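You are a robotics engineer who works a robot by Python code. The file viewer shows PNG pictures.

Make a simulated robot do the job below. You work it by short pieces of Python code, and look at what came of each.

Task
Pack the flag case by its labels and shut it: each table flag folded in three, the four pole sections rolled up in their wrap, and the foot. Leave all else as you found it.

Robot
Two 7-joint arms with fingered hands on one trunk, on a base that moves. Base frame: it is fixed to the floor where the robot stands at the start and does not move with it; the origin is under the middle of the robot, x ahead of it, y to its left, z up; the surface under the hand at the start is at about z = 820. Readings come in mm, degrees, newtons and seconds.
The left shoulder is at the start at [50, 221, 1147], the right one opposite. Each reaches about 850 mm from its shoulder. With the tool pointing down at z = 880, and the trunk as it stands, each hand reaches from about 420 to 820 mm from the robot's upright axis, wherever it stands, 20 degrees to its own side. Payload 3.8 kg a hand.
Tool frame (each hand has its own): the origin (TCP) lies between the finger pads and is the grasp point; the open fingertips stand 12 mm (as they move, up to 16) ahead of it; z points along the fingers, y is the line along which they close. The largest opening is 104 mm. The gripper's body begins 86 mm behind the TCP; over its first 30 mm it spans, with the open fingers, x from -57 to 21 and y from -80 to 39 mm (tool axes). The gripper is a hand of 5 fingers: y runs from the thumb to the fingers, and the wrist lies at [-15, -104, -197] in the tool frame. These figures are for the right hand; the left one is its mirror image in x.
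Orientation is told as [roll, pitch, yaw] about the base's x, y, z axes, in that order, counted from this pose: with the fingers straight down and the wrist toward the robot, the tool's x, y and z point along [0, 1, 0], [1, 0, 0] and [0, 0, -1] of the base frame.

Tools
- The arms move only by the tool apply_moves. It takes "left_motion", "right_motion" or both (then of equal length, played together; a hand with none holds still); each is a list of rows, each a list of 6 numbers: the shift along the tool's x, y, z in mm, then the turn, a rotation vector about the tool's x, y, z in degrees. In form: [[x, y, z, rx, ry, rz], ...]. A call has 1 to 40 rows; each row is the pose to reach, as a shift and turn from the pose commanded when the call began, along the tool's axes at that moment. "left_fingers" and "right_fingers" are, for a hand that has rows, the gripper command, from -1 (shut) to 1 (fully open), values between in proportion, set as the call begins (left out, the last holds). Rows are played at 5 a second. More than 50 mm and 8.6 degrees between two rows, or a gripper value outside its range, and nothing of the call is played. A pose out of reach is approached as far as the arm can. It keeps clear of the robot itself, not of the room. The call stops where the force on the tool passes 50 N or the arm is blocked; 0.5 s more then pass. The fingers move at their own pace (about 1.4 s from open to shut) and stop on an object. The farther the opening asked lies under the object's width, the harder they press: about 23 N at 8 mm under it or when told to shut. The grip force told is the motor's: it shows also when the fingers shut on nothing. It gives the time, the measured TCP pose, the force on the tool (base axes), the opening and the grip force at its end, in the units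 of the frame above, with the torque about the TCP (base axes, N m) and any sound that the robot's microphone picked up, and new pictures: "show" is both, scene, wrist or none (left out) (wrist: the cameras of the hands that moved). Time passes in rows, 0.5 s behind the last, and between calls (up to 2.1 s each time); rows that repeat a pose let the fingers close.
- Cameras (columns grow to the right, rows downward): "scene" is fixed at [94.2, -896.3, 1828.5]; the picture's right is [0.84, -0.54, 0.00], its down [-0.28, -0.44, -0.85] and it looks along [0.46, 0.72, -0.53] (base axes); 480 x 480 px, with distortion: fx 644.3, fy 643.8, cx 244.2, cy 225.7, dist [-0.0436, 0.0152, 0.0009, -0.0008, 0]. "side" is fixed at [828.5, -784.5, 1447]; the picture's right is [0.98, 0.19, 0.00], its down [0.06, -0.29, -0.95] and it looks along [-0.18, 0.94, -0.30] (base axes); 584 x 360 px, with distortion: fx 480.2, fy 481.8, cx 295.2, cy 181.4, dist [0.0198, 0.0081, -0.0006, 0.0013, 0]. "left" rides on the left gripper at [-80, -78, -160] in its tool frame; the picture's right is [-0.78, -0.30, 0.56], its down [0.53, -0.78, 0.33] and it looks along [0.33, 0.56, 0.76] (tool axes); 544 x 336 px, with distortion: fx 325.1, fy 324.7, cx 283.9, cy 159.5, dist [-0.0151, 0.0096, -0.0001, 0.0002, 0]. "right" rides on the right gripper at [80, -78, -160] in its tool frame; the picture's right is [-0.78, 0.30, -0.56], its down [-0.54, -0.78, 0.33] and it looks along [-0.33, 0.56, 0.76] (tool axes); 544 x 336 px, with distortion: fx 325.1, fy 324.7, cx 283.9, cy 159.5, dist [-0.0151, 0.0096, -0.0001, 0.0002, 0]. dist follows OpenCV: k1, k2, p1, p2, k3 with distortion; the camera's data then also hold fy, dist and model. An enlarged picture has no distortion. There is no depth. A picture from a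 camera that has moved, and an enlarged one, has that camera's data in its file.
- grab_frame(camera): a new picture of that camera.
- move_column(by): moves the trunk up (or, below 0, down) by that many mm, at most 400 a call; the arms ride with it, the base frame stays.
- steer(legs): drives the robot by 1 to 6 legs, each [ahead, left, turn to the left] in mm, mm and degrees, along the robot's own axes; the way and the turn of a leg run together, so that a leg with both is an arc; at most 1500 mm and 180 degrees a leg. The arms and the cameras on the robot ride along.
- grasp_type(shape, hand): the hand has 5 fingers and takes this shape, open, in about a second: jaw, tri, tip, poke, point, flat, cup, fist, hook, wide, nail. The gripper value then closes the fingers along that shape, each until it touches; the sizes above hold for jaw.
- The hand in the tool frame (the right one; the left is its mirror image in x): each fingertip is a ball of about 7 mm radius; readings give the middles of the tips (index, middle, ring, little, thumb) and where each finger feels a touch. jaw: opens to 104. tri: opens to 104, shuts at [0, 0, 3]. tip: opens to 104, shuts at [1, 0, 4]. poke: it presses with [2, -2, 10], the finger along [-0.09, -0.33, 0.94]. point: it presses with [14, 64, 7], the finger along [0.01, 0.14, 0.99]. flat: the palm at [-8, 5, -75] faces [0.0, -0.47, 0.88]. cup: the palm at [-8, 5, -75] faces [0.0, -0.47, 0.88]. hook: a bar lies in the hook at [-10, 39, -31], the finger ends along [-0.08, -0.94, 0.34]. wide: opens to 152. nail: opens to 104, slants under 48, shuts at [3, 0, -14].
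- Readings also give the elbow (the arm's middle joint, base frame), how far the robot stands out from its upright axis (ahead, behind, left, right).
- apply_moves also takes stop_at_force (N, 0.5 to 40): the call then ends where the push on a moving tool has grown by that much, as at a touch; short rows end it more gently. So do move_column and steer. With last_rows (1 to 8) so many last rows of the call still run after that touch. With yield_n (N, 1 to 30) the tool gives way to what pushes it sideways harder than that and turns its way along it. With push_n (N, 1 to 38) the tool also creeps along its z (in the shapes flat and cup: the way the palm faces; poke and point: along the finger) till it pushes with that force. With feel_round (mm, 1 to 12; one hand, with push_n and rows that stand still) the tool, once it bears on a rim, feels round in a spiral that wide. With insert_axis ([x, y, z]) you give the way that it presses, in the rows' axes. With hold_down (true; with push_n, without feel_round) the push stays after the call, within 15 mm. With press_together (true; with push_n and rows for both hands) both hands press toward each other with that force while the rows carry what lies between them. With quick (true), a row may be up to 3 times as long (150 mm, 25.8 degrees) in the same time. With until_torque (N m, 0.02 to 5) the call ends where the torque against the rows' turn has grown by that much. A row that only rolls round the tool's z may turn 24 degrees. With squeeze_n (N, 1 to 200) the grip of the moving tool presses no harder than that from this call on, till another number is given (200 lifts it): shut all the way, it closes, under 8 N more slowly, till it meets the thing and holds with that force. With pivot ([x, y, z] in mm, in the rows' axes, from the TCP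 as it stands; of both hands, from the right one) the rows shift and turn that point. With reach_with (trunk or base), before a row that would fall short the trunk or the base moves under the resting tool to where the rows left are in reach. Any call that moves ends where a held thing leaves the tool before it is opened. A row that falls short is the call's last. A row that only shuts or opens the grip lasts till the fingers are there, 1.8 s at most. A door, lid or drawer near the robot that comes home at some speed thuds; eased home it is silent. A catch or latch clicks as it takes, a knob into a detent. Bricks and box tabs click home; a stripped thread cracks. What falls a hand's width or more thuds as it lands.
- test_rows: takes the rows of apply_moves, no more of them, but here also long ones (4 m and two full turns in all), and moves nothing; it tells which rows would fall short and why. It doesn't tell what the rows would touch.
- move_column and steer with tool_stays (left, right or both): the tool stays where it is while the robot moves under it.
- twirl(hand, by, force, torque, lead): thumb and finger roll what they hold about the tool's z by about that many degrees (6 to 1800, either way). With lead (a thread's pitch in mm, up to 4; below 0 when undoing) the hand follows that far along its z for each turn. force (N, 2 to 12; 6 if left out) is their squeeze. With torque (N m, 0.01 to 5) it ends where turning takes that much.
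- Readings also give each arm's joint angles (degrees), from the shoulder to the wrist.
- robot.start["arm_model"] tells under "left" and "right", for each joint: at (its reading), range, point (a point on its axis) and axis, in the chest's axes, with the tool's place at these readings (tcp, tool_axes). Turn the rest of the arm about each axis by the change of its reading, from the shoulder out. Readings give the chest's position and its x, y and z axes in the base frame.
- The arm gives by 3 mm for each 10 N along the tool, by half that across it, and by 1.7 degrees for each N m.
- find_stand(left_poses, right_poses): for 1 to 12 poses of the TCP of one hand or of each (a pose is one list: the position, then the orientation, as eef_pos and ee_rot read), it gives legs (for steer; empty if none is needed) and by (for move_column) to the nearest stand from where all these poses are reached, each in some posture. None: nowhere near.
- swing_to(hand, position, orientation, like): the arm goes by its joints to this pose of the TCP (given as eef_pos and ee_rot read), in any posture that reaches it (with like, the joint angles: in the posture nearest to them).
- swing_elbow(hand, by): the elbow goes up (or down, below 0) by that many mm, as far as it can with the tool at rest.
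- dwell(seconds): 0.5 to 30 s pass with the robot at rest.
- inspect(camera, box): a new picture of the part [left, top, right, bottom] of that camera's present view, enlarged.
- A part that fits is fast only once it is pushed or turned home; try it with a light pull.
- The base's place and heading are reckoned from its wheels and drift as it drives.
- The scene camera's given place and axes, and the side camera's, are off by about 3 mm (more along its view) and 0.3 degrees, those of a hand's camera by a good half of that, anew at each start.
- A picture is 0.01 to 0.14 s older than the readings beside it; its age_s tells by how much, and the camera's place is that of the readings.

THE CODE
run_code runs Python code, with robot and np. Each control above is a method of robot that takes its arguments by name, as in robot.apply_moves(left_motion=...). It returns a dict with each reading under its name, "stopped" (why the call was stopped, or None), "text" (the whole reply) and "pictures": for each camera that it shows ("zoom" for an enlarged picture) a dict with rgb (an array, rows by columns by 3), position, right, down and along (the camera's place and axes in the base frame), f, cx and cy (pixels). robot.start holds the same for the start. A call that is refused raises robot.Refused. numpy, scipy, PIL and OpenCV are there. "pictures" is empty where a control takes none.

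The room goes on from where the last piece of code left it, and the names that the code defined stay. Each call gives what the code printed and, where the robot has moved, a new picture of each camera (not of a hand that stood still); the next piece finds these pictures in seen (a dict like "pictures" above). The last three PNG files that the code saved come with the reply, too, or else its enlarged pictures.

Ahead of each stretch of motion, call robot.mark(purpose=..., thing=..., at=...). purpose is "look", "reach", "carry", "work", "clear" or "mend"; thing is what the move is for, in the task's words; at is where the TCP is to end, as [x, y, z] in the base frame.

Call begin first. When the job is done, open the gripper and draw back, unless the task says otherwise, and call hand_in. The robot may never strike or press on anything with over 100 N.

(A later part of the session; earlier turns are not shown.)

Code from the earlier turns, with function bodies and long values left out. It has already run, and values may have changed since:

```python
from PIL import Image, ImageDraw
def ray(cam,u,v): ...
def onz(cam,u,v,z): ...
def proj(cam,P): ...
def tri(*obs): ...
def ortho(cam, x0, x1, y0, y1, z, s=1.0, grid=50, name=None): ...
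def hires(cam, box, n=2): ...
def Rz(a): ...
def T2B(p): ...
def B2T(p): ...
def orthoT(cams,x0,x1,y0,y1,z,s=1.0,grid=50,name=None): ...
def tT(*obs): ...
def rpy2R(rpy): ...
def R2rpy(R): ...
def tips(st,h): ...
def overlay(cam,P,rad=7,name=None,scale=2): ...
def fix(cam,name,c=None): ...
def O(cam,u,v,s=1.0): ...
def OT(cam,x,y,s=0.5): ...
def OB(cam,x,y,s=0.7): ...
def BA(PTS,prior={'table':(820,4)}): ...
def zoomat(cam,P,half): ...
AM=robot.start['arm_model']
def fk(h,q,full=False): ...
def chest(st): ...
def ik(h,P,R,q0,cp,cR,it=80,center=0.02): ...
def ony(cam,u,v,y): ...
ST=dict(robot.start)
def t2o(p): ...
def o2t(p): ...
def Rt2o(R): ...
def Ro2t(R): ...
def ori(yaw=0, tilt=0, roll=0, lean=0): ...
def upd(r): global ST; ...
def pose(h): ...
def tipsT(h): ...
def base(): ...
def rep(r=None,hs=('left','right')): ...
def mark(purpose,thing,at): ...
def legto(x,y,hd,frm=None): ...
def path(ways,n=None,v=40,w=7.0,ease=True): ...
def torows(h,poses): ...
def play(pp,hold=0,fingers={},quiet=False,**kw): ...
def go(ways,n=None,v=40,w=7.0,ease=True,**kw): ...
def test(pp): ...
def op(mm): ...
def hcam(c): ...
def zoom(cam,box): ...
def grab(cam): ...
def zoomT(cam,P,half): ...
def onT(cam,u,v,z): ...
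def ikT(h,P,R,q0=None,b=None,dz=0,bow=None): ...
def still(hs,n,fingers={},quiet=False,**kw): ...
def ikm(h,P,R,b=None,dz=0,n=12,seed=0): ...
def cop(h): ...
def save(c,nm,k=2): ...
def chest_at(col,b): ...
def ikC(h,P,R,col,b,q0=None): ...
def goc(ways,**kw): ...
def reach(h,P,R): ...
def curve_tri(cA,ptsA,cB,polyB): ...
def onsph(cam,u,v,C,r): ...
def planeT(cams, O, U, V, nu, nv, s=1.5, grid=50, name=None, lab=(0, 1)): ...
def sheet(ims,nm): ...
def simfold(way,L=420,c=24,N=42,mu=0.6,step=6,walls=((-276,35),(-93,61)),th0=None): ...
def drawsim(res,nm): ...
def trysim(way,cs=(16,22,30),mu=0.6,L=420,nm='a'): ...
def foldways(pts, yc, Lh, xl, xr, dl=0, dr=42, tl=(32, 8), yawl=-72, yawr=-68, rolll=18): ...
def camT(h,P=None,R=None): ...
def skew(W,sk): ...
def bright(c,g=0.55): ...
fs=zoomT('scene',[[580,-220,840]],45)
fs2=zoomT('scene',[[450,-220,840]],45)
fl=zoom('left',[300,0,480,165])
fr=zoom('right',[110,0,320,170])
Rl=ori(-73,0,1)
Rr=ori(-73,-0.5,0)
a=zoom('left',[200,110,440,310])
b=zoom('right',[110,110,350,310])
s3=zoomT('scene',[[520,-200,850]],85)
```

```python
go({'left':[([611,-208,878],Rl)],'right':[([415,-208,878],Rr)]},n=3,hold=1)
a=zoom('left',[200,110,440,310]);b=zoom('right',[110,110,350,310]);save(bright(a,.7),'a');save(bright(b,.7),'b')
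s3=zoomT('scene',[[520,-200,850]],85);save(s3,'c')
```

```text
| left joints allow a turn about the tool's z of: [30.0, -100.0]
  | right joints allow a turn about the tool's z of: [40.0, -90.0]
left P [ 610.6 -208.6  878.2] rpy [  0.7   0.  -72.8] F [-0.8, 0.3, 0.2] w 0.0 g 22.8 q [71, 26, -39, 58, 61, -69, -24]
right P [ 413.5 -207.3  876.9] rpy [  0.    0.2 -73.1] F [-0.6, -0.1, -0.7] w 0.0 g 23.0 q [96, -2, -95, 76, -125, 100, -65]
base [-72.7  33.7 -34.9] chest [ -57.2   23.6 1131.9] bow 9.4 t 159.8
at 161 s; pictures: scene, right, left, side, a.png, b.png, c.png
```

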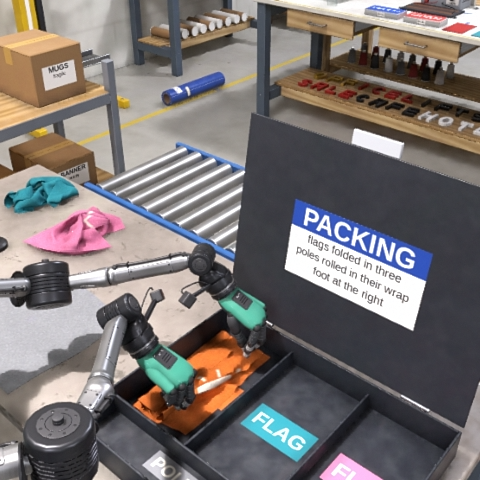

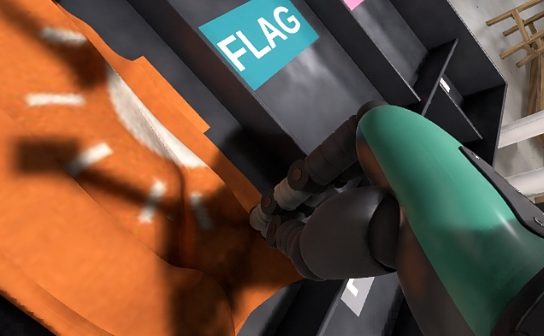

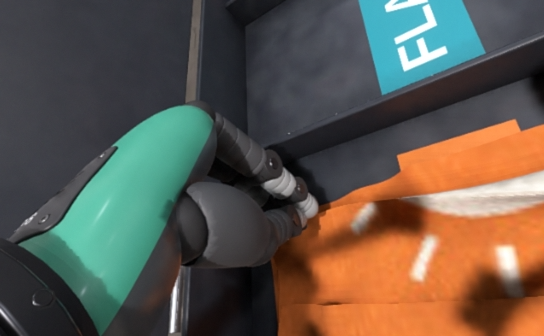

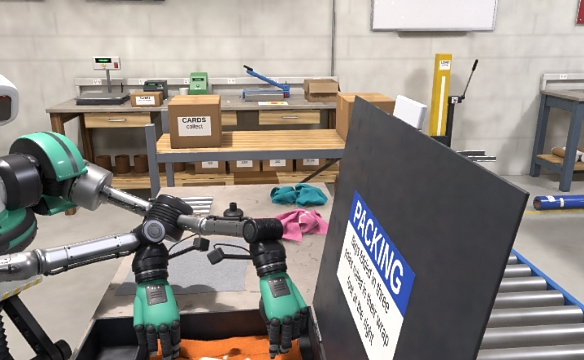

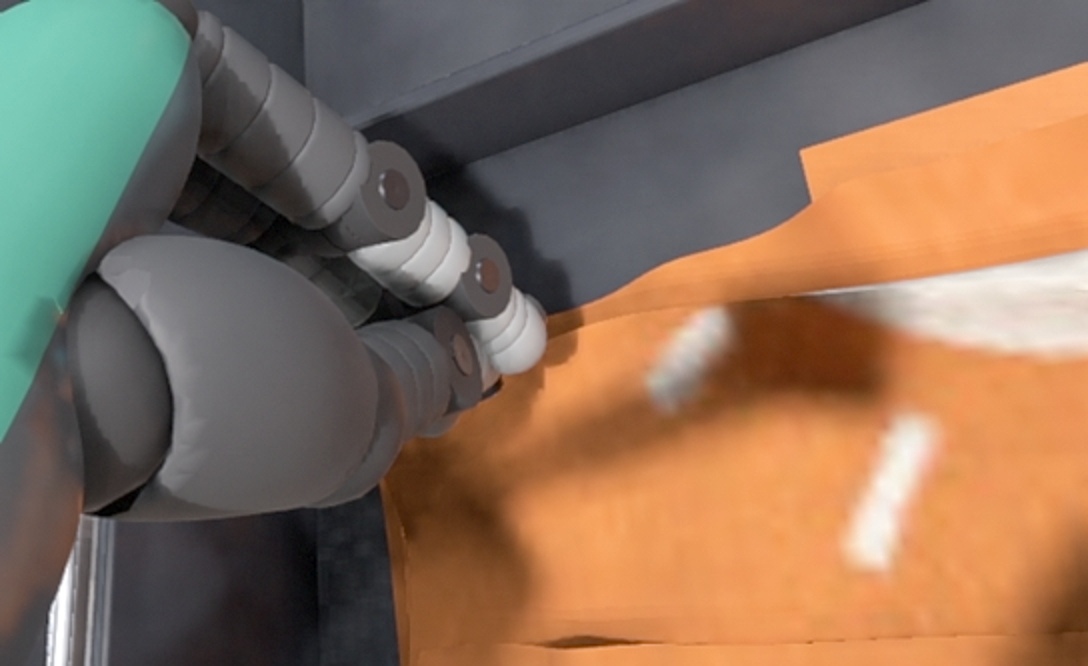

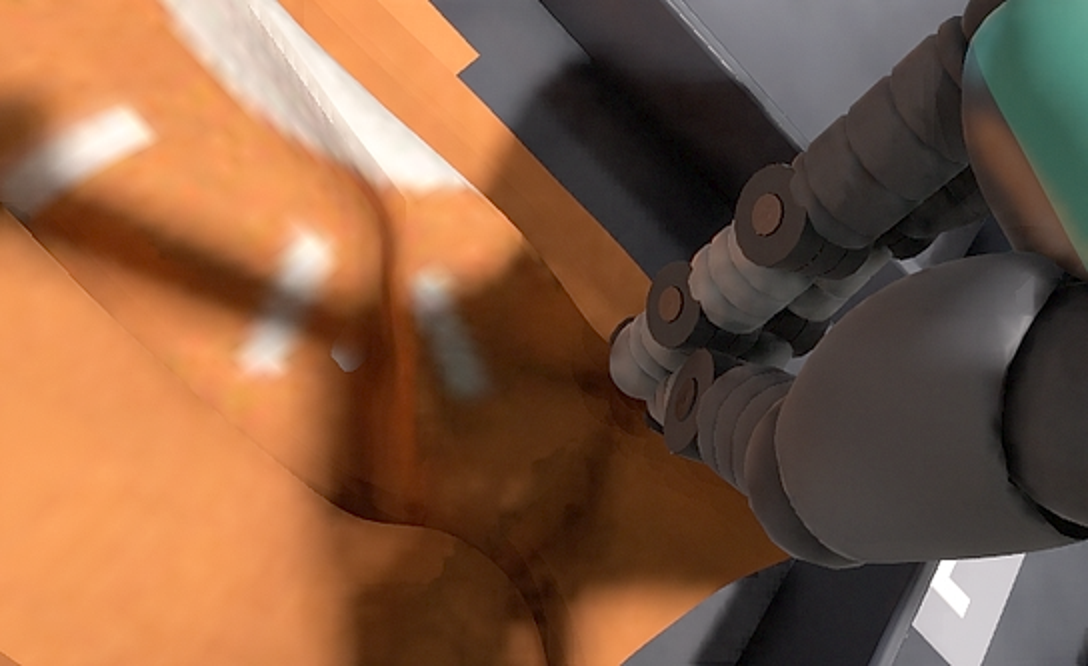

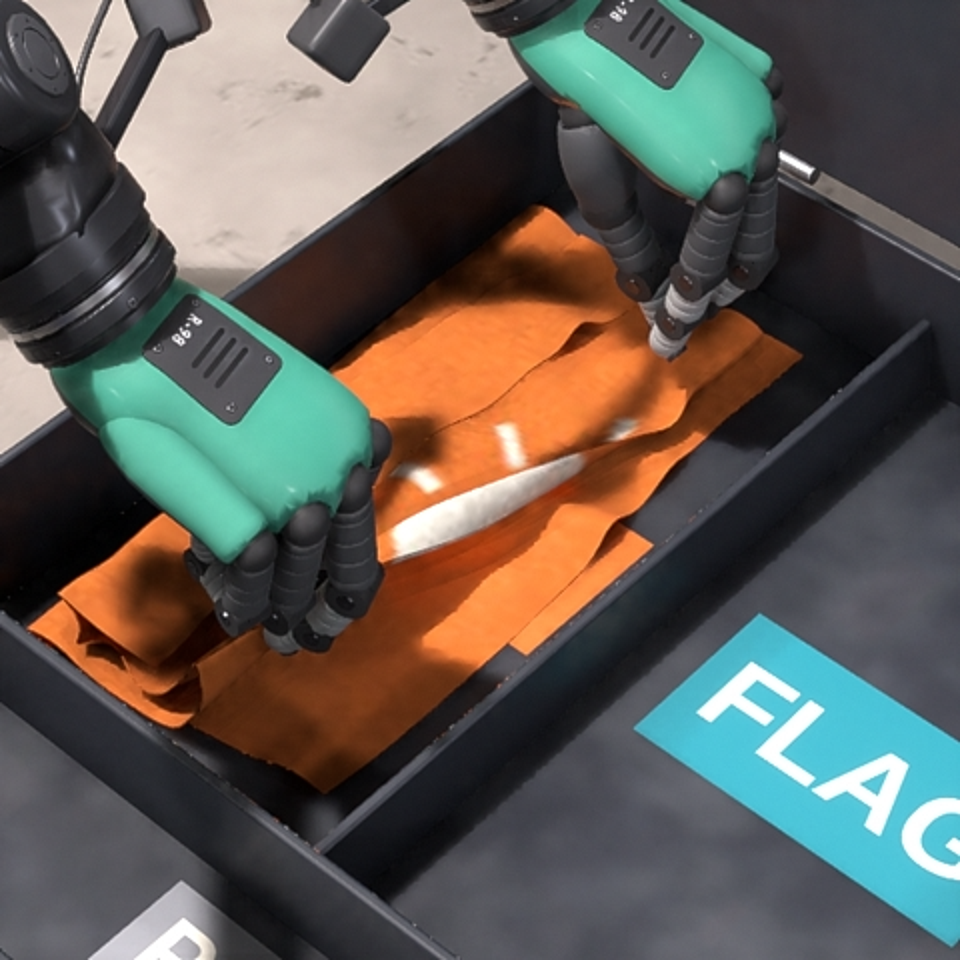

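```python
print(ST.keys() if hasattr(ST,'keys') else ST)
for h in ('left','right'):
    print(h, pose(h)[0], tipsT(h))
```

```text
dict_keys(['stopped', 'text', 'clock', 'left_eef_pos', 'left_ee_rot', 'left_ft_force', 'left_wrist_torque', 'left_gripper_width', 'left_gripper_force', 'left_shape', 'left_fingertips', 'left_joint angles', 'left_elbow', 'right_eef_pos', 'right_ee_rot', 'right_ft_force', 'right_wrist_torque', 'right_gripper_width', 'right_gripper_force', 'right_shape', 'right_fingertips', 'right_joint angles', 'right_elbow', 'trunk travel left (down, up)', 'robot x, y, heading', 'stands out', 'chest position', 'chest axes', 'pictures', 'arm_model', "left joints allow a turn about the tool's z of", 'left_mean force', 'left_touch', 'right_mean force', "right joints allow a turn about the tool's z of", 'right_touch', 'right hand out of reach, approached as far as the arm can', 'left hand out of reach, approached as far as the arm can'])
left [ 610.6 -208.6  878.2] [[ 599.9 -212.5  874.1]
 [ 618.8 -204.9  874.3]
 [ 632.2 -196.8  943.7]
 [ 643.3 -191.9  948.2]
 [ 610.5 -209.5  875.9]]
right [ 413.5 -207.3  876.9] [[ 422.7 -203.   874.1]
 [ 407.  -212.3  872.4]
 [ 388.4 -211.1  941.2]
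 [ 377.3 -213.8  946.7]
 [ 413.9 -204.   874.9]]
at 161 s; pictures: none, as the robot has not moved
```

```python
import inspect as _i
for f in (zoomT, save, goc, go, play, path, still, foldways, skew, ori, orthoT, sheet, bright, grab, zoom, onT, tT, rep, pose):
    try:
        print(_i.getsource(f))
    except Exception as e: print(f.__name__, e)
a=zoomT('scene',[(370,-80,830),(700,-80,830),(700,-290,830),(370,-290,830),(500,-200,920)],10); save(a,'a')
b=zoomT('side',[(370,-80,830),(700,-80,830),(700,-290,830),(370,-290,830),(500,-200,920)],10); save(b,'b')
l=grab('left'); r=grab('right')
sheet([bright(l),bright(r)],'c')
print(ST['text'])
```

```text
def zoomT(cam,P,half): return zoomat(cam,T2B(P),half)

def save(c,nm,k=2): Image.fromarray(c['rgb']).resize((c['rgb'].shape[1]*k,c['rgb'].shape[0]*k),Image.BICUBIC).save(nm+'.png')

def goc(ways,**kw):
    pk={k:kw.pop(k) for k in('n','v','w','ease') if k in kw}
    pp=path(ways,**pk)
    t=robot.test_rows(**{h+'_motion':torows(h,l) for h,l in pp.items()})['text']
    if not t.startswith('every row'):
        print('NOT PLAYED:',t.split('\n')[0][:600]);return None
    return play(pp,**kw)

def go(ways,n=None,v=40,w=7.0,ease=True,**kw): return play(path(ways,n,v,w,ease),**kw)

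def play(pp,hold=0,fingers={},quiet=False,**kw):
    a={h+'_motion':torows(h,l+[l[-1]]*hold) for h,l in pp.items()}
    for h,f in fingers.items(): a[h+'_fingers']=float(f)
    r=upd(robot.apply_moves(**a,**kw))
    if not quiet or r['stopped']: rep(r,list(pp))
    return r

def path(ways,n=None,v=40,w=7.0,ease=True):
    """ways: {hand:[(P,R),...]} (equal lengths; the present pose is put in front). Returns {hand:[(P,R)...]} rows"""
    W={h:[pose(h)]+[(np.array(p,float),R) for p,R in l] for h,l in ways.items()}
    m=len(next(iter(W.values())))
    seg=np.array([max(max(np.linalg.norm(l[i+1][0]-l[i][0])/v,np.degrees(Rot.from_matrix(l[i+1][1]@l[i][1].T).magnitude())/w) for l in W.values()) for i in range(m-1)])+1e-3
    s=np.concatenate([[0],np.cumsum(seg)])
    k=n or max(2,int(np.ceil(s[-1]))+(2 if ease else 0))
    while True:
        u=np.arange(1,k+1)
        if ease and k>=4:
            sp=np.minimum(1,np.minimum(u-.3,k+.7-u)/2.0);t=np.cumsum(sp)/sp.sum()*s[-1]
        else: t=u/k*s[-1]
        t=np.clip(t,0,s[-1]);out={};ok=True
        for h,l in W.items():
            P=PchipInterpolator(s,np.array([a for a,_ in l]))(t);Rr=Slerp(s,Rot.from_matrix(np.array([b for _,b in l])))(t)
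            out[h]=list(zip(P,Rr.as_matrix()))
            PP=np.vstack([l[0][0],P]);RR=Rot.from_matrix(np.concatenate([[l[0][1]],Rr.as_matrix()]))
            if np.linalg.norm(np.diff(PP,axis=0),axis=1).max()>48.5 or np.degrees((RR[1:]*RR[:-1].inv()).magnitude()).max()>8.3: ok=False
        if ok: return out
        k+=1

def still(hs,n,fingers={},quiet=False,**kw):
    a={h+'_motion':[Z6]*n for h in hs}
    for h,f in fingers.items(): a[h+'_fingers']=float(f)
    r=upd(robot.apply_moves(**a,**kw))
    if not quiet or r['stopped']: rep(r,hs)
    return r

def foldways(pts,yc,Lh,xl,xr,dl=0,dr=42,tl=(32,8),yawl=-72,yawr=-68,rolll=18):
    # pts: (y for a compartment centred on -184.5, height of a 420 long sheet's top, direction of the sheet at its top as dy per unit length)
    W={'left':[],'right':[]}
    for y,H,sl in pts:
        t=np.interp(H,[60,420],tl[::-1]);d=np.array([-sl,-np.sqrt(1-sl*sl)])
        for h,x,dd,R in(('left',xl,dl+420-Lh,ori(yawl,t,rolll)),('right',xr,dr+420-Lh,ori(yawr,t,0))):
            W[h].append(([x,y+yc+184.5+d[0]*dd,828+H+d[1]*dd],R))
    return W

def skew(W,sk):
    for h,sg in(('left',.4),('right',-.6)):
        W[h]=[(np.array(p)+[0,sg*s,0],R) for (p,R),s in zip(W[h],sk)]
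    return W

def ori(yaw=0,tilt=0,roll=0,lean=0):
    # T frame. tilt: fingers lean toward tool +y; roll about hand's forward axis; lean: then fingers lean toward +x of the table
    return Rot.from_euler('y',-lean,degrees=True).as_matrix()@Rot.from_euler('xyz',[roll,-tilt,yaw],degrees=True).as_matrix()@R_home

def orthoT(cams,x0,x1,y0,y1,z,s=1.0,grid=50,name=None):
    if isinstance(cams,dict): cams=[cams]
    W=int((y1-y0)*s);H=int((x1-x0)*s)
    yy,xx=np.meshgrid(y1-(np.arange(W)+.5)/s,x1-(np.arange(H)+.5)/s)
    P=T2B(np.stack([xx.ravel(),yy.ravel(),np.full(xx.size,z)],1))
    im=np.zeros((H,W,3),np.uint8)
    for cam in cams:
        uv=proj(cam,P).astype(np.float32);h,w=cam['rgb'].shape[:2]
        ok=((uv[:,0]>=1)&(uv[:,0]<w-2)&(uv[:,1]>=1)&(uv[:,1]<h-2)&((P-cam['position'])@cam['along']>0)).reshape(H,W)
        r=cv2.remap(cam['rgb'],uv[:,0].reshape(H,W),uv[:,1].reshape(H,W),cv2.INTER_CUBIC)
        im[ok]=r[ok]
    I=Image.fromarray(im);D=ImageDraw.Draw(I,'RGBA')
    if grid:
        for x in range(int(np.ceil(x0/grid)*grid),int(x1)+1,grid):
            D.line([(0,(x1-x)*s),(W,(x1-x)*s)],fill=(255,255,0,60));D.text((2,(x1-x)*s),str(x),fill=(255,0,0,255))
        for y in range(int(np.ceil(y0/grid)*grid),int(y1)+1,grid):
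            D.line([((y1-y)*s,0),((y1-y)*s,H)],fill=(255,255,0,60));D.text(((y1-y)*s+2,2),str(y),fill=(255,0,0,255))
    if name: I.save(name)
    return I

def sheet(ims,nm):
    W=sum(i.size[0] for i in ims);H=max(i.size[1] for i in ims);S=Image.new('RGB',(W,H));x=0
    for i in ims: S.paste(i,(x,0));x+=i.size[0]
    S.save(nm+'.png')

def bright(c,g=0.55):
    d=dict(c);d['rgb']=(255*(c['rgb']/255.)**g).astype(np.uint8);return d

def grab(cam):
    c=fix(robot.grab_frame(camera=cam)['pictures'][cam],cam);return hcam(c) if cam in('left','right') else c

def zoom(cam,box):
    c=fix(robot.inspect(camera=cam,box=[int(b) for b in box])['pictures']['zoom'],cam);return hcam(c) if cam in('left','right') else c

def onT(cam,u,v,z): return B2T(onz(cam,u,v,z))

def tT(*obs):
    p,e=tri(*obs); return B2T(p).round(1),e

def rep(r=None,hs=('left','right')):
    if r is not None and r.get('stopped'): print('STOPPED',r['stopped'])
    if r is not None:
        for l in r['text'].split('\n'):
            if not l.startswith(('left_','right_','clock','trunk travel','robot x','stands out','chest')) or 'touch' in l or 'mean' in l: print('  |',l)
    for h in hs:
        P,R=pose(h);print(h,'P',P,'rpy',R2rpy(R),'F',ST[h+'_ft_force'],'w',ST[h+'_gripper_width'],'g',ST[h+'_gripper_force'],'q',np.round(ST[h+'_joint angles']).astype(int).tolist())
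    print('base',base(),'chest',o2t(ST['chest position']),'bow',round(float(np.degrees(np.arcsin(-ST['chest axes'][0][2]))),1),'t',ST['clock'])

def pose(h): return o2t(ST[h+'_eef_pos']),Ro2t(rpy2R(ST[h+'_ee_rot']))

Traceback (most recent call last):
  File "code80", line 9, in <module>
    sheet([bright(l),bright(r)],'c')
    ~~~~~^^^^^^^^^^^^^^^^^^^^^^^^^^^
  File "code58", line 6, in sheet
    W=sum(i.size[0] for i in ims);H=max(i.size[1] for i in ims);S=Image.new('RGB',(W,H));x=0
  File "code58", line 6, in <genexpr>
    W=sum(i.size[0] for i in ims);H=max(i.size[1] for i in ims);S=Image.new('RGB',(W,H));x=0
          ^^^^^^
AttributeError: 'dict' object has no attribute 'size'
at 164 s; pictures: a.png, b.png
```

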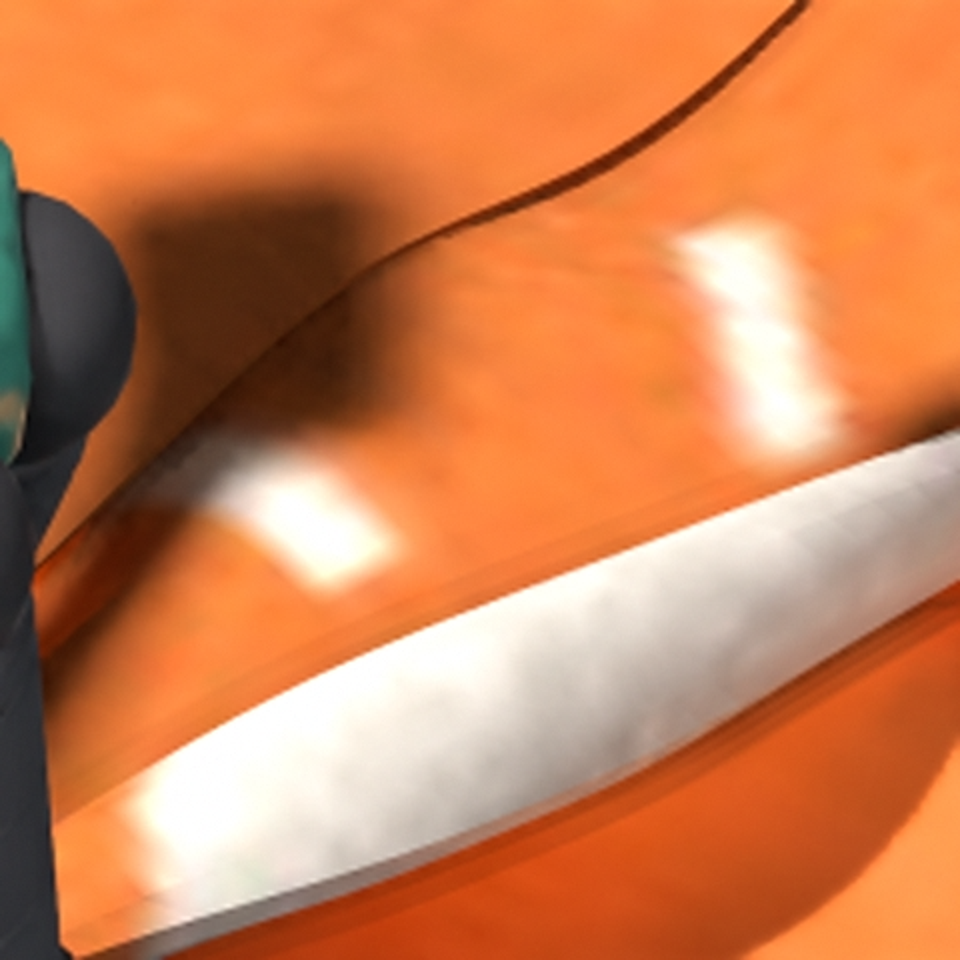

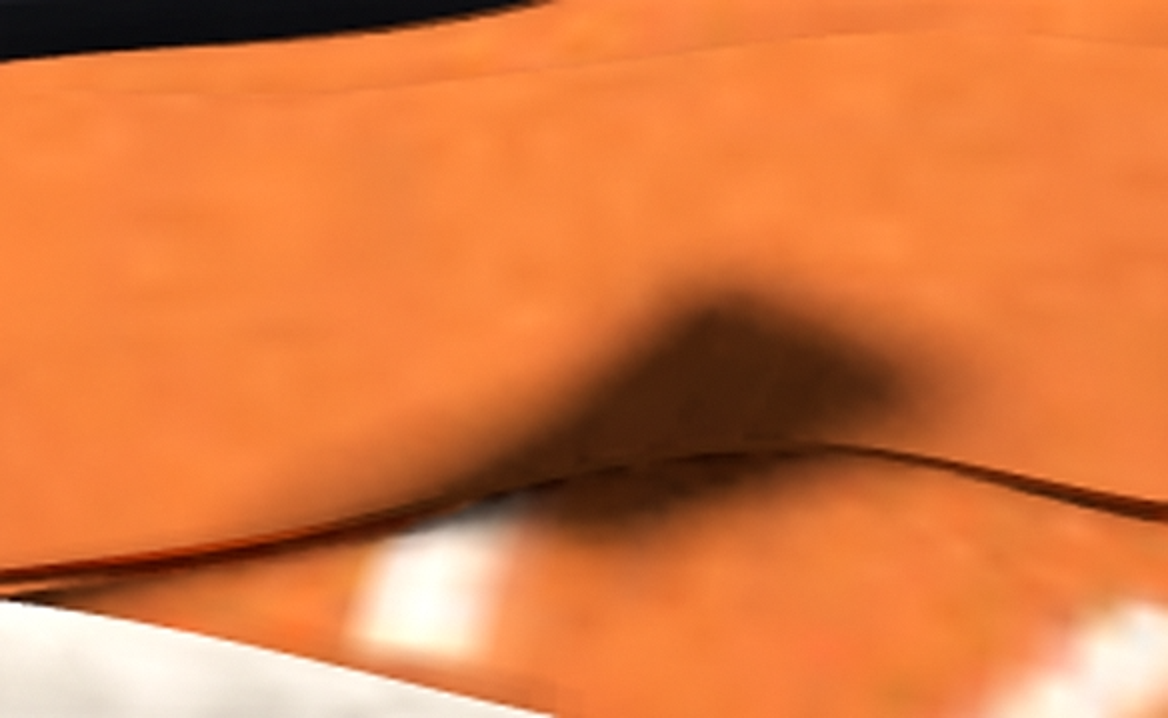

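```python
a=zoomT('scene',(520,-190,850),75); save(a,'a')
b=zoomT('side',(520,-190,860),120); save(b,'b')
l=grab('left'); r=grab('right')
def vsheet(cs,nm,k=2,g=1.0):
    ims=[Image.fromarray((255*(c['rgb']/255.)**g).astype(np.uint8)).resize((c['rgb'].shape[1]*k,c['rgb'].shape[0]*k),Image.BICUBIC) for c in cs]
    W=max(i.size[0] for i in ims);H=sum(i.size[1] for i in ims);S=Image.new('RGB',(W,H));y=0
    for i in ims: S.paste(i,(0,y));y+=i.size[1]
    S.save(nm+'.png')
vsheet([l,r],'c',g=.7)
print(ST['text'])
```

```text
clock: 159.8
left_eef_pos: [644.6, -28.8, 878.2]
left_ee_rot: [0.7, 0.0, -56.5]
left_ft_force: [-0.8, 0.3, 0.2]
left_wrist_torque: [0.04, -0.01, 0.01]
left_gripper_width: 0.0
left_gripper_force: 22.8
left_shape: tri
left_fingertips: [[-11.4, 0.6, 4.0], [8.9, -1.1, 4.0], [24.9, -4.8, -65.2], [37.0, -6.2, -69.6], [-0.4, 0.9, 2.3]]
left_joint angles: [70.7, 25.8, -39.2, 58.4, 61.2, -69.4, -23.7]
left_elbow: [318.6, 227.1, 1018.5]
right_eef_pos: [455.1, -82.9, 876.9]
right_ee_rot: [0.0, 0.2, -56.8]
right_ft_force: [-0.6, -0.1, -0.7]
right_wrist_torque: [0.0, 0.02, -0.02]
right_gripper_width: 0.0
right_gripper_force: 23.0
right_shape: tri
right_fingertips: [[10.0, -1.4, 2.8], [-7.7, 2.9, 4.5], [-25.2, -3.9, -64.3], [-36.6, -4.6, -69.8], [1.3, -3.0, 2.0]]
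right_joint angles: [96.3, -2.2, -95.1, 75.5, -125.0, 100.5, -65.3]
right_elbow: [192.1, -272.4, 1107.5]
left joints allow a turn about the tool's z of: [30.0, -100.0]
right joints allow a turn about the tool's z of: [40.0, -90.0]
trunk travel left (down, up): [-206.0, 250.0]
robot x, y, heading: [-79.2, 11.9, -18.6]
stands out: [754.0, 365.0, 406.0, 354.0]
chest position: [-61.5, 6.6, 1131.9]
chest axes: [[0.9351, -0.3141, -0.1639], [0.3184, 0.9479, -0.0001], [0.1554, -0.0521, 0.9865]]
at 167 s; pictures: a.png, b.png, c.png
```

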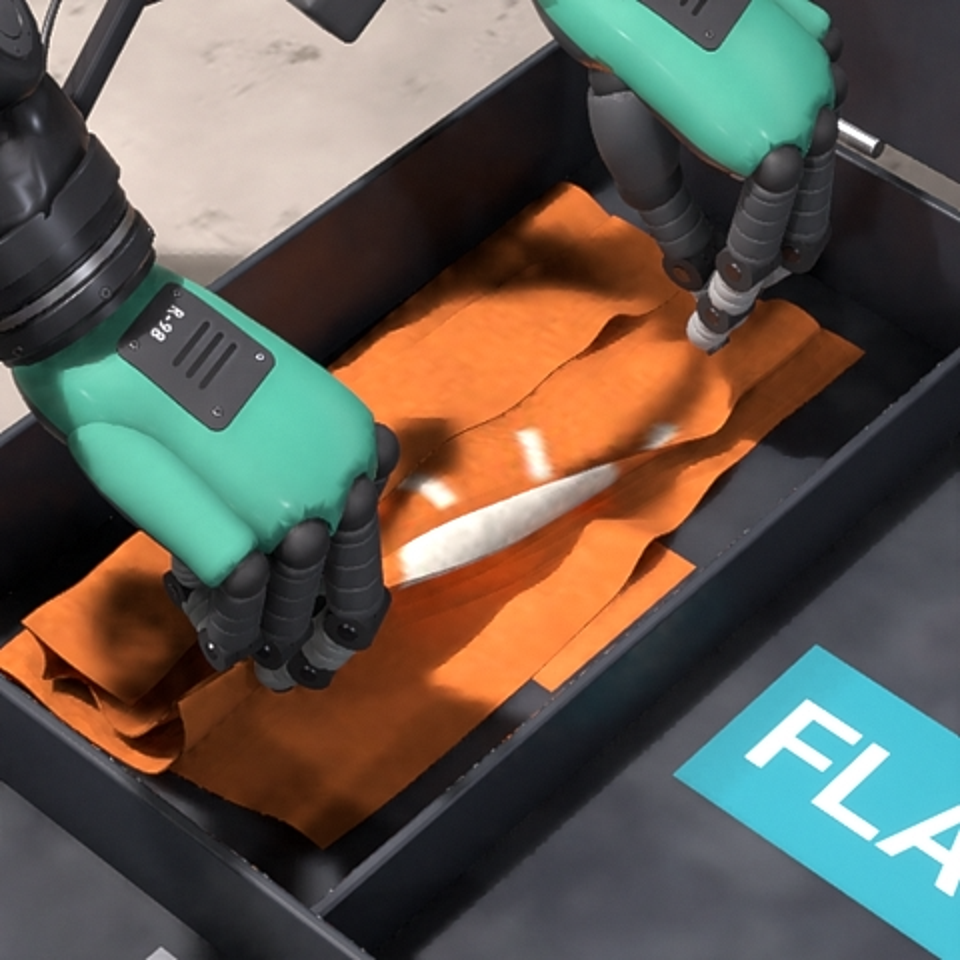

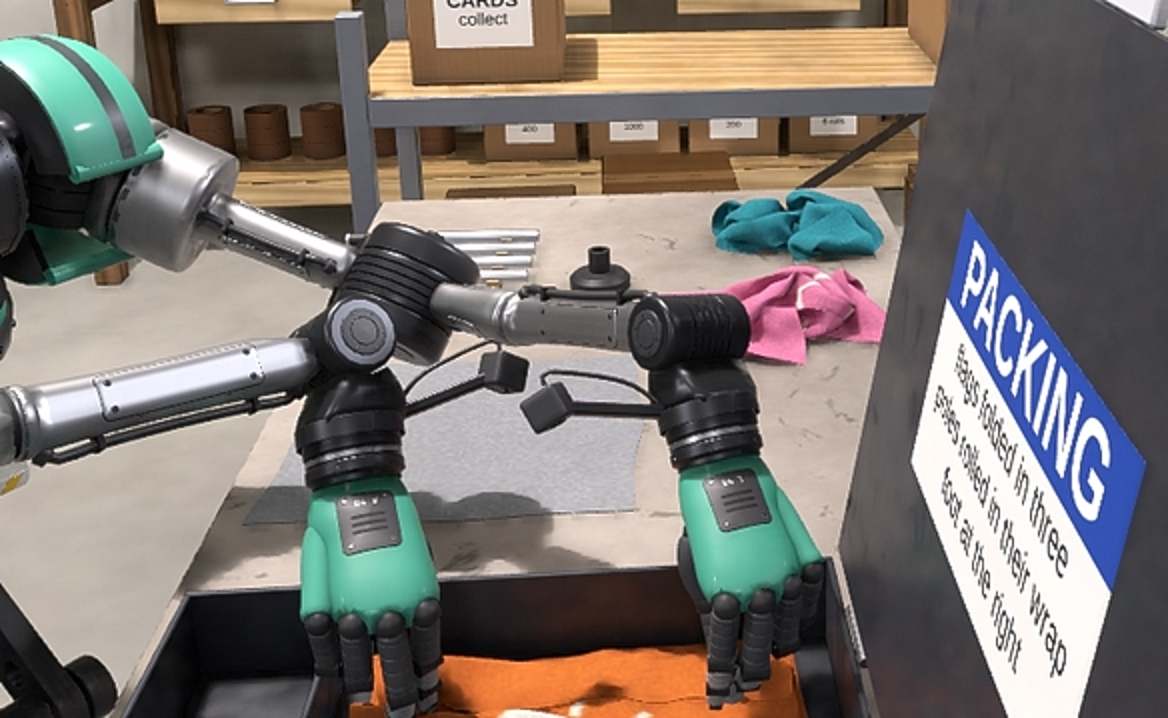

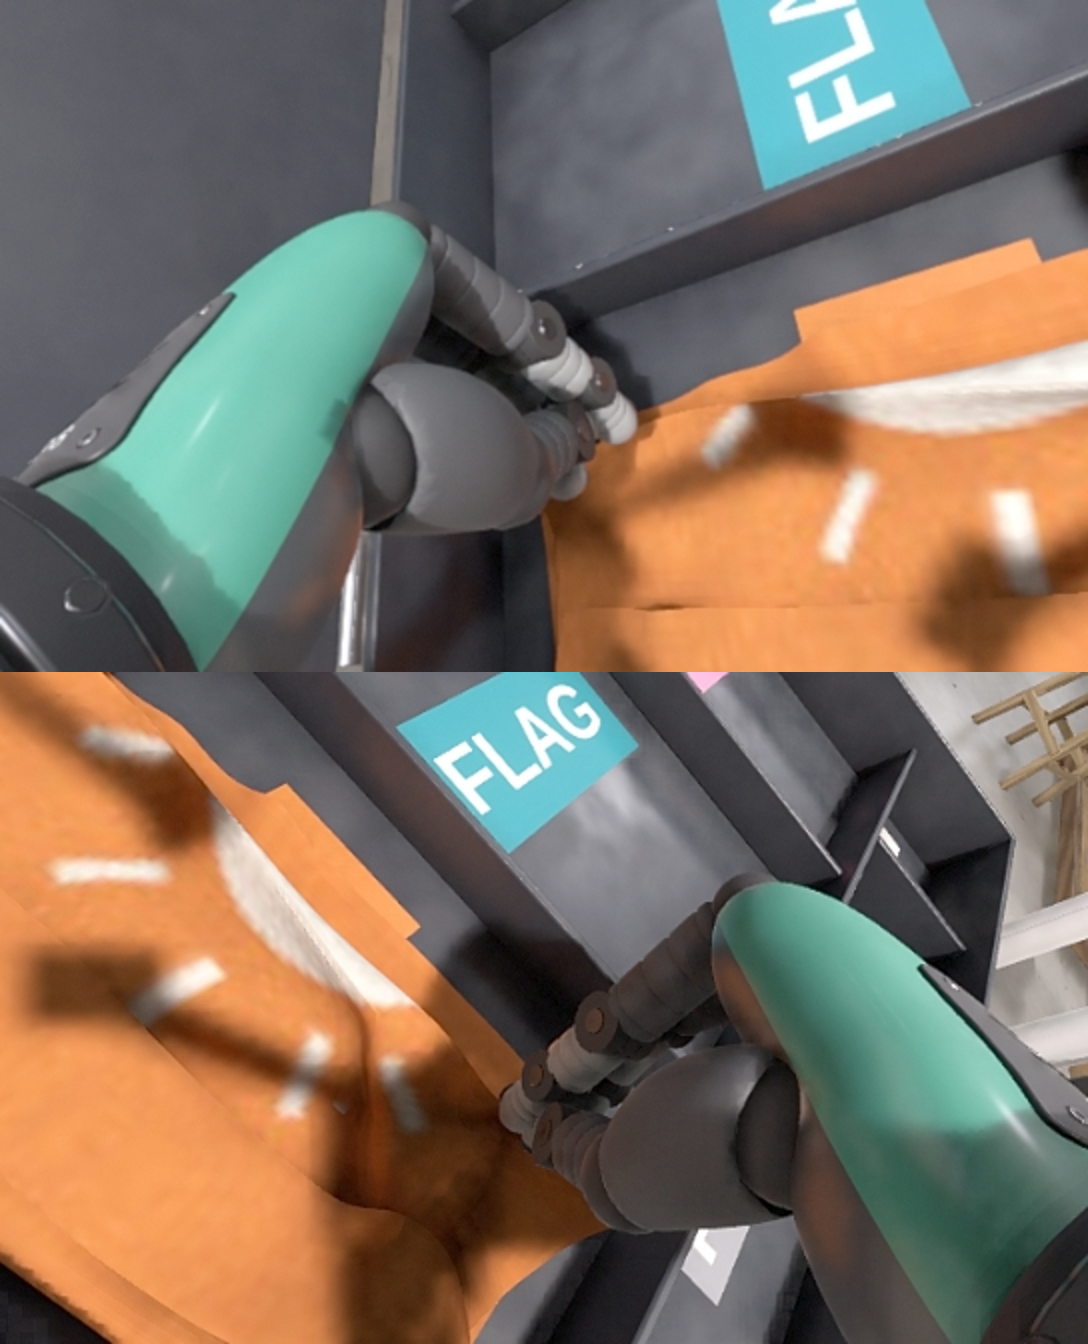

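```python
H=672
print(tT((a,660/2,435/2),(l,728/2,435/2),(r,128/2,(742-H)/2)))
print(tT((a,535/2,455/2),(l,848/2,515/2),(r,110/2,(872-H)/2)))
print(tT((a,435/2,492/2),(l,1018/2,540/2),(r,180/2,(988-H)/2)))
print(tT((a,618/2,465/2),(l,803/2,396/2),(r,212/2,(800-H)/2)))
a2=zoomT('scene',(610,-200,840),32); save(a2,'a')
print(proj(r,T2B(np.array([[610,-200,840.]]))),proj(l,T2B(np.array([[610,-200,840.]]))))
r2=zoom('right',[0,0,160,100]); save(bright(r2,.8),'b')
l2=zoom('left',[250,150,450,274]); save(bright(l2,.8),'c')
```

```text
(array([ 582. , -210.9,  836.4]), [2.1, 3.0, 1.0])
(array([ 551.9, -181.7,  831. ]), [1.7, 2.2, 1.1])
(array([ 513.3, -170.9,  836. ]), [2.9, 2.3, 0.9])
(array([ 554.3, -215.2,  844.4]), [4.0, 2.6, 1.5])
[[10.4  0.3]] [[320.1 240.1]]
at 170 s; pictures: a.png, b.png, c.png
```

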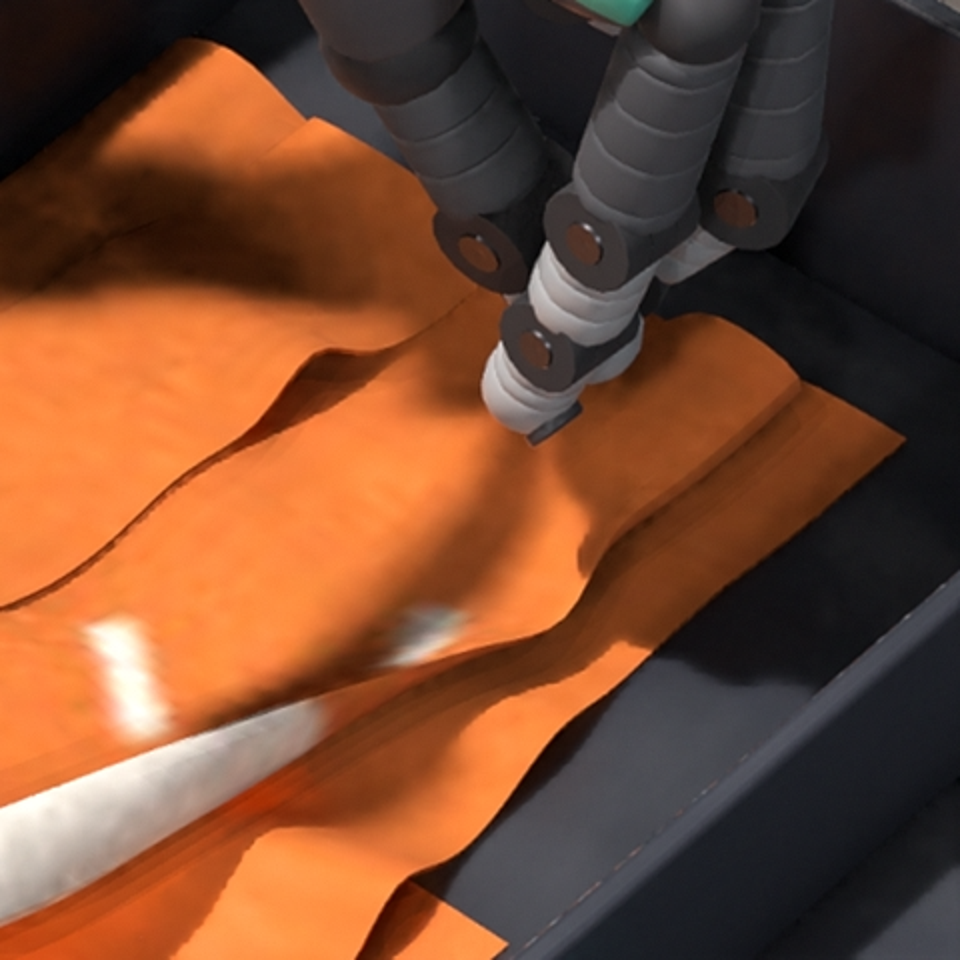

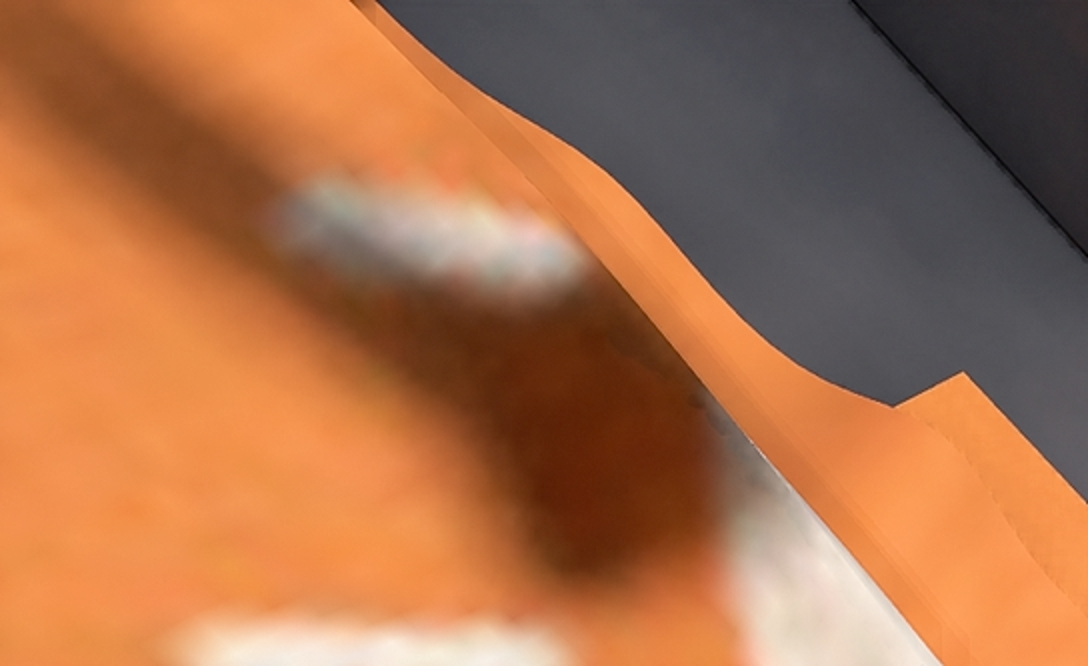

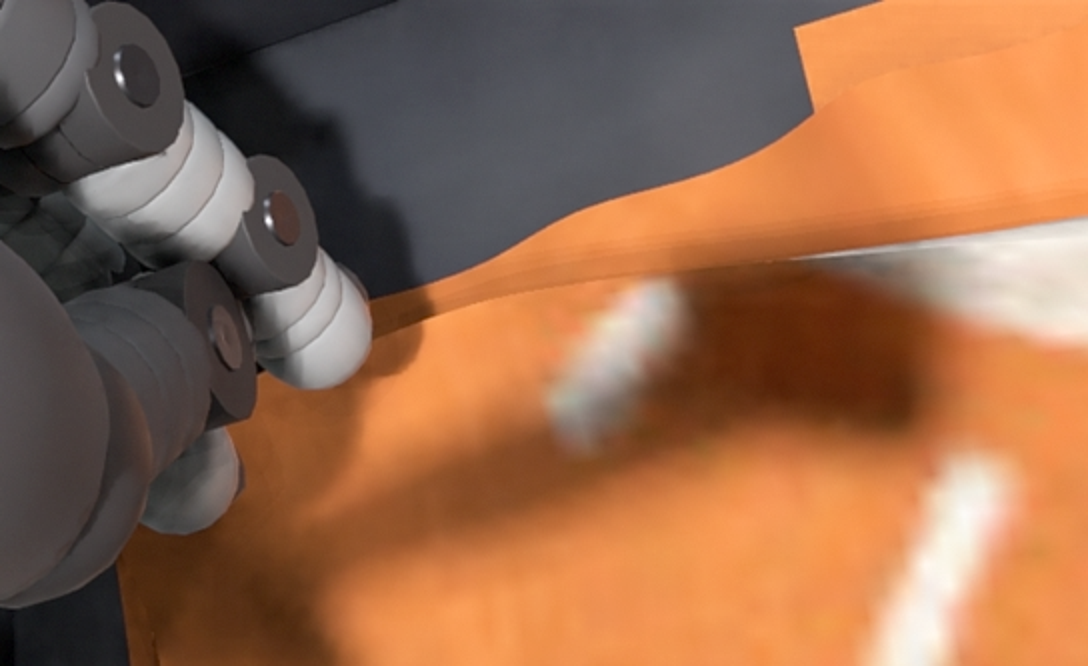

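```python
print(np.array(AM['left']['range']).tolist());print(np.array(AM['right']['range']).tolist())
b=base()
for col in (-20,100):
  for yaw in (-100,-125,-145):
    for tilt,roll in ((0,0),(30,0),(50,0),(20,30),(20,-30)):
        R=ori(yaw,tilt,roll)
        print(col,yaw,tilt,roll,ikC('right',[400,-230,1240],R,col,b),reach('right',[400,-230,1240],R))
for col in (-20,100):
  for yaw in (-20,0,20,45):
    R=ori(yaw,0,-80);print(col,yaw,R[:,2].round(2),ikC('left',[420,-260,960],R,col,b),camT('left',[420,-260,960],R).round())
```

```text
[[-66.0, 170.0], [-23.0, 147.0], [-147.0, 147.0], [2.0, 144.0], [-164.0, 164.0], [-115.0, 115.0], [-172.0, 172.0]]
[[-66.0, 170.0], [-23.0, 147.0], [-147.0, 147.0], [2.0, 144.0], [-164.0, 164.0], [-115.0, 115.0], [-172.0, 172.0]]
-20 -100 0 0 ([142, -18, -108, 25, -83, 115, -83], 38.7, 7.7, array([  85., -202., 1299.]), array([ 375., -164., 1450.])) 638
-20 -100 30 0 ([142, -23, -118, 32, -100, 115, -86], 68.7, 6.5, array([  94., -184., 1287.]), array([ 402., -111., 1381.])) 631
-20 -100 50 0 ([139, -23, -123, 35, -114, 115, -88], 106.9, 7.6, array([ 102., -191., 1274.]), array([ 419., -121., 1334.])) 620
-20 -100 20 30 ([150, -7, -106, 72, -98, 107, -48], 0.0, 0.0, array([  41., -238., 1341.]), array([ 317.,  -59., 1358.])) 536
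-20 -100 20 -30 ([136, -17, -113, 19, -111, 115, -111], 170.7, 23.5, array([  98., -220., 1277.]), array([ 394., -228., 1420.])) 713
-20 -125 0 0 ([140, -16, -98, 20, -94, 115, -64], 88.7, 24.4, array([  85., -216., 1297.]), array([ 365., -209., 1471.])) 676
-20 -125 30 0 ([135, -19, -116, 19, -112, 115, -82], 176.7, 21.1, array([ 103., -215., 1270.]), array([ 404., -218., 1404.])) 697
-20 -125 50 0 ([128, -23, -129, 19, -129, 115, -98], 192.2, 13.1, array([ 123., -207., 1230.]), array([ 442., -208., 1312.])) 697
-20 -125 20 30 ([146, -23, -121, 36, -89, 115, -51], 53.9, 6.5, array([  85., -179., 1300.]), array([ 392.,  -97., 1388.])) 611
-20 -125 20 -30 ([137, -23, -119, 11, -91, 115, -89], 113.1, 47.1, array([ 105., -192., 1269.]), array([ 391., -204., 1433.])) 754
-20 -145 0 0 ([139, -15, -91, 19, -95, 115, -43], 92.1, 36.2, array([  84., -219., 1298.]), array([ 358., -217., 1480.])) 701
-20 -145 30 0 ([137, -16, -112, 19, -112, 115, -70], 191.4, 40.0, array([  95., -222., 1281.]), array([ 388., -232., 1431.])) 738
-20 -145 50 0 ([129, -18, -130, 19, -128, 115, -95], 241.4, 28.8, array([ 115., -230., 1241.]), array([ 429., -257., 1336.])) 744
-20 -145 20 30 ([130, -23, -118, 2, -112, 115, -60], 212.1, 15.1, array([ 117., -200., 1245.]), array([ 396., -256., 1410.])) 668
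-20 -145 20 -30 ([139, -23, -95, 9, -86, 115, -57], 43.7, 68.7, array([  95., -180., 1287.]), array([ 366., -189., 1473.])) 771
100 -100 0 0 ([115, -23, -105, 25, -95, 112, -78], 4.7, 0.5, array([  86., -175., 1362.]), array([ 403., -130., 1439.])) 638
100 -100 30 0 ([110, -23, -113, 25, -118, 115, -79], 94.0, 7.6, array([  93., -182., 1338.]), array([ 418., -143., 1380.])) 631
100 -100 50 0 ([105, -23, -122, 26, -131, 115, -81], 139.6, 8.7, array([  99., -188., 1311.]), array([ 427., -159., 1313.])) 620
100 -100 20 30 ([127, -9, -114, 77, -104, 100, -36], 0.0, 0.0, array([  44., -231., 1424.]), array([ 317.,  -59., 1358.])) 536
100 -100 20 -30 ([109, -23, -117, 7, -107, 115, -102], 152.8, 19.1, array([  94., -184., 1334.]), array([ 405., -235., 1430.])) 713
100 -125 0 0 ([113, -23, -106, 7, -93, 115, -64], 83.1, 12.8, array([  89., -178., 1352.]), array([ 395., -225., 1465.])) 676
100 -125 30 0 ([108, -23, -120, 7, -108, 115, -73], 172.7, 17.5, array([  96., -186., 1325.]), array([ 409., -239., 1412.])) 697
100 -125 50 0 ([100, -23, -131, 7, -122, 115, -82], 221.1, 12.1, array([ 101., -193., 1287.]), array([ 422., -252., 1334.])) 697
100 -125 20 30 ([116, -23, -117, 40, -103, 115, -38], 36.4, 3.4, array([  85., -177., 1364.]), array([ 400.,  -80., 1370.])) 611
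100 -125 20 -30 ([113, -23, -108, 7, -100, 115, -80], 111.9, 41.2, array([  89., -178., 1354.]), array([ 394., -224., 1469.])) 754
100 -145 0 0 ([113, -23, -100, 7, -91, 115, -43], 65.7, 22.5, array([  88., -176., 1358.]), array([ 392., -221., 1475.])) 701
100 -145 30 0 ([111, -23, -113, 7, -104, 115, -56], 147.9, 35.9, array([  92., -181., 1344.]), array([ 400., -230., 1449.])) 738
100 -145 50 0 ([105, -23, -127, 7, -116, 115, -73], 206.6, 33.0, array([  99., -190., 1310.]), array([ 415., -246., 1381.])) 744
100 -145 20 30 ([107, -23, -115, 19, -115, 115, -38], 132.9, 10.5, array([  97., -185., 1323.]), array([ 423., -179., 1368.])) 668
100 -145 20 -30 ([114, -23, -97, 7, -93, 115, -57], 60.3, 55.5, array([  86., -174., 1363.]), array([ 388., -218., 1486.])) 771
-20 -20 [-0.3 -0.9 -0.2] ([20, 23, -17, 114, 48, -35, 66], 0.0, 0.0, array([228., 223., 862.]), array([389., -39., 980.])) [ 396.  -98. 1067.]
-20 0 [ 0.  -1.  -0.2] ([12, 9, -18, 122, 1, -39, 92], 0.0, 0.0, array([156., 187., 836.]), array([316., -63., 980.])) [ 342. -116. 1067.]
-20 20 [ 0.3 -0.9 -0.2] ([11, 1, -28, 121, -41, -50, 119], 0.0, 0.0, array([124., 154., 833.]), array([ 255., -111.,  980.])) [ 298. -152. 1067.]
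-20 45 [ 0.7 -0.7 -0.2] ([21, -5, -41, 107, -69, -77, 141], 0.0, 0.0, array([140.,  98., 845.]), array([ 207., -195.,  980.])) [ 263. -214. 1067.]
100 -20 [-0.3 -0.9 -0.2] ([14, 18, -21, 86, 82, -21, 22], 0.0, 0.0, array([186., 220., 994.]), array([389., -39., 979.])) [ 396.  -98. 1067.]
100 0 [ 0.  -1.  -0.2] ([3, 3, -15, 95, 13, -15, 74], 0.0, 0.0, array([103., 188., 970.]), array([316., -63., 980.])) [ 342. -116. 1067.]
100 20 [ 0.3 -0.9 -0.2] ([-1, -11, -16, 94, -62, -22, 135], 0.0, 0.0, array([ 45., 143., 975.]), array([ 255., -111.,  980.])) [ 298. -152. 1067.]
100 45 [ 0.7 -0.7 -0.2] ([13, -6, -38, 81, -76, -66, 166], 0.0, 0.0, array([109., 120., 984.]), array([ 207., -195.,  980.])) [ 263. -214. 1067.]
at 170 s; pictures: none, as the robot has not moved
```

```python
for col in (130,180):
  print('col',col)
  for P,R in (([330,-320,1255],ori(-115,0,10)),([330,-320,1255],ori(-135,0,10)),([310,-340,1255],ori(-145,0,10))):
    print(' R hold',ikC('right',P,R,col,b))
  for yaw in (0,20,45):
    R=ori(yaw,0,-75);print(' L grab',yaw,ikC('left',[330,-320,960],R,col,b,[10,5,-20,100,0,-20,80]))
  for R in (ori(-70,20,27),ori(-40,10,0),ori(-20,0,-30)):
    print(' L hold',ikC('left',[420,-260,1250],R,col,b))
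  for yaw in (-60,-90,-110):
    R=ori(yaw,0,70);print(' R grab',yaw,ikC('right',[380,-260,985],R,col,b))
```

```text
col 130
 R hold ([126, 5, -116, 70, -82, 105, -45], 0.0, 0.0, array([  13., -293., 1456.]), array([ 330., -205., 1447.]))
 R hold ([123, -4, -120, 53, -74, 114, -35], 0.0, 0.0, array([  44., -261., 1437.]), array([ 369., -211., 1447.]))
 R hold ([124, -3, -125, 52, -68, 115, -29], 2.1, 0.5, array([  39., -265., 1441.]), array([ 367., -240., 1447.]))
 L grab 0 ([-1, -7, -24, 92, -28, -17, 102], 0.0, 0.0, array([  55.,  156., 1004.]), array([ 226., -126.,  997.]))
 L grab 20 ([-6, -23, -22, 86, -87, -27, 147], 0.0, 0.0, array([  -6.,  106., 1027.]), array([ 165., -173.,  997.]))
 L grab 45 ([17, -16, -48, 66, 105, 78, -10], 0.0, 0.0, array([  88.,   69., 1036.]), array([ 119., -256.,  997.]))
 L hold ([77, 30, -60, 106, 33, -79, 25], 0.0, 0.0, array([ 350.,  159., 1248.]), array([ 294., -135., 1386.]))
 L hold ([89, 27, -67, 93, 51, -86, 54], 0.0, 0.0, array([ 350.,  143., 1300.]), array([ 325., -160., 1426.]))
 L hold ([77, 32, -54, 97, 53, -83, 79], 0.0, 0.0, array([ 352.,  168., 1253.]), array([ 360., -119., 1413.]))
 R grab -60 ([2, -1, -17, 99, -162, 29, -122], 0.0, 0.0, array([-149., -164., 1003.]), array([ 163., -265., 1038.]))
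 R grab -90 ([96, 0, -143, 97, -164, 82, 40], 0.1, 0.0, array([  61., -309., 1300.]), array([ 189., -156., 1038.]))
 R grab -110 ([89, -7, -135, 84, -147, 95, 37], 0.0, 0.0, array([  79., -272., 1269.]), array([ 237.,  -97., 1038.]))
col 180
 R hold ([121, 6, -116, 74, -85, 102, -40], 0.0, 0.0, array([  19., -307., 1487.]), array([ 330., -205., 1447.]))
 R hold ([118, -2, -119, 59, -77, 110, -29], 0.0, 0.0, array([  47., -276., 1472.]), array([ 369., -211., 1447.]))
 R hold ([118, 0, -121, 58, -73, 113, -23], 0.0, 0.0, array([  42., -286., 1472.]), array([ 367., -240., 1447.]))
 L grab 0 ([-2, -14, -16, 81, -20, -5, 87], 0.0, 0.0, array([  35.,  135., 1064.]), array([ 226., -126.,  997.]))
 L grab 20 ([-2, -19, -23, 75, 81, 29, -13], 0.0, 0.0, array([  19.,  112., 1073.]), array([ 165., -173.,  997.]))
 L grab 45 ([19, -18, -48, 52, 102, 76, 1], 0.0, 0.0, array([  89.,   56., 1097.]), array([ 119., -256.,  997.]))
 L hold ([67, 30, -58, 108, 25, -76, 24], 0.0, 0.0, array([ 340.,  165., 1258.]), array([ 294., -135., 1386.]))
 L hold ([79, 28, -64, 96, 43, -85, 54], 0.0, 0.0, array([ 349.,  147., 1310.]), array([ 325., -160., 1426.]))
 L hold ([67, 31, -51, 100, 46, -81, 78], 0.0, 0.0, array([ 343.,  174., 1264.]), array([ 360., -119., 1413.]))
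 R grab -60 ([2, 0, -18, 90, -156, 20, -127], 0.0, 0.0, array([-152., -170., 1056.]), array([ 163., -265., 1038.]))
 R grab -90 ([89, -5, -147, 88, -164, 80, 45], 3.0, 1.4, array([  71., -287., 1316.]), array([ 192., -151., 1042.]))
 R grab -110 ([80, -9, -137, 75, -153, 93, 37], 0.0, 0.0, array([  75., -260., 1274.]), array([ 237.,  -97., 1038.]))
at 170 s; pictures: none, as the robot has not moved
```

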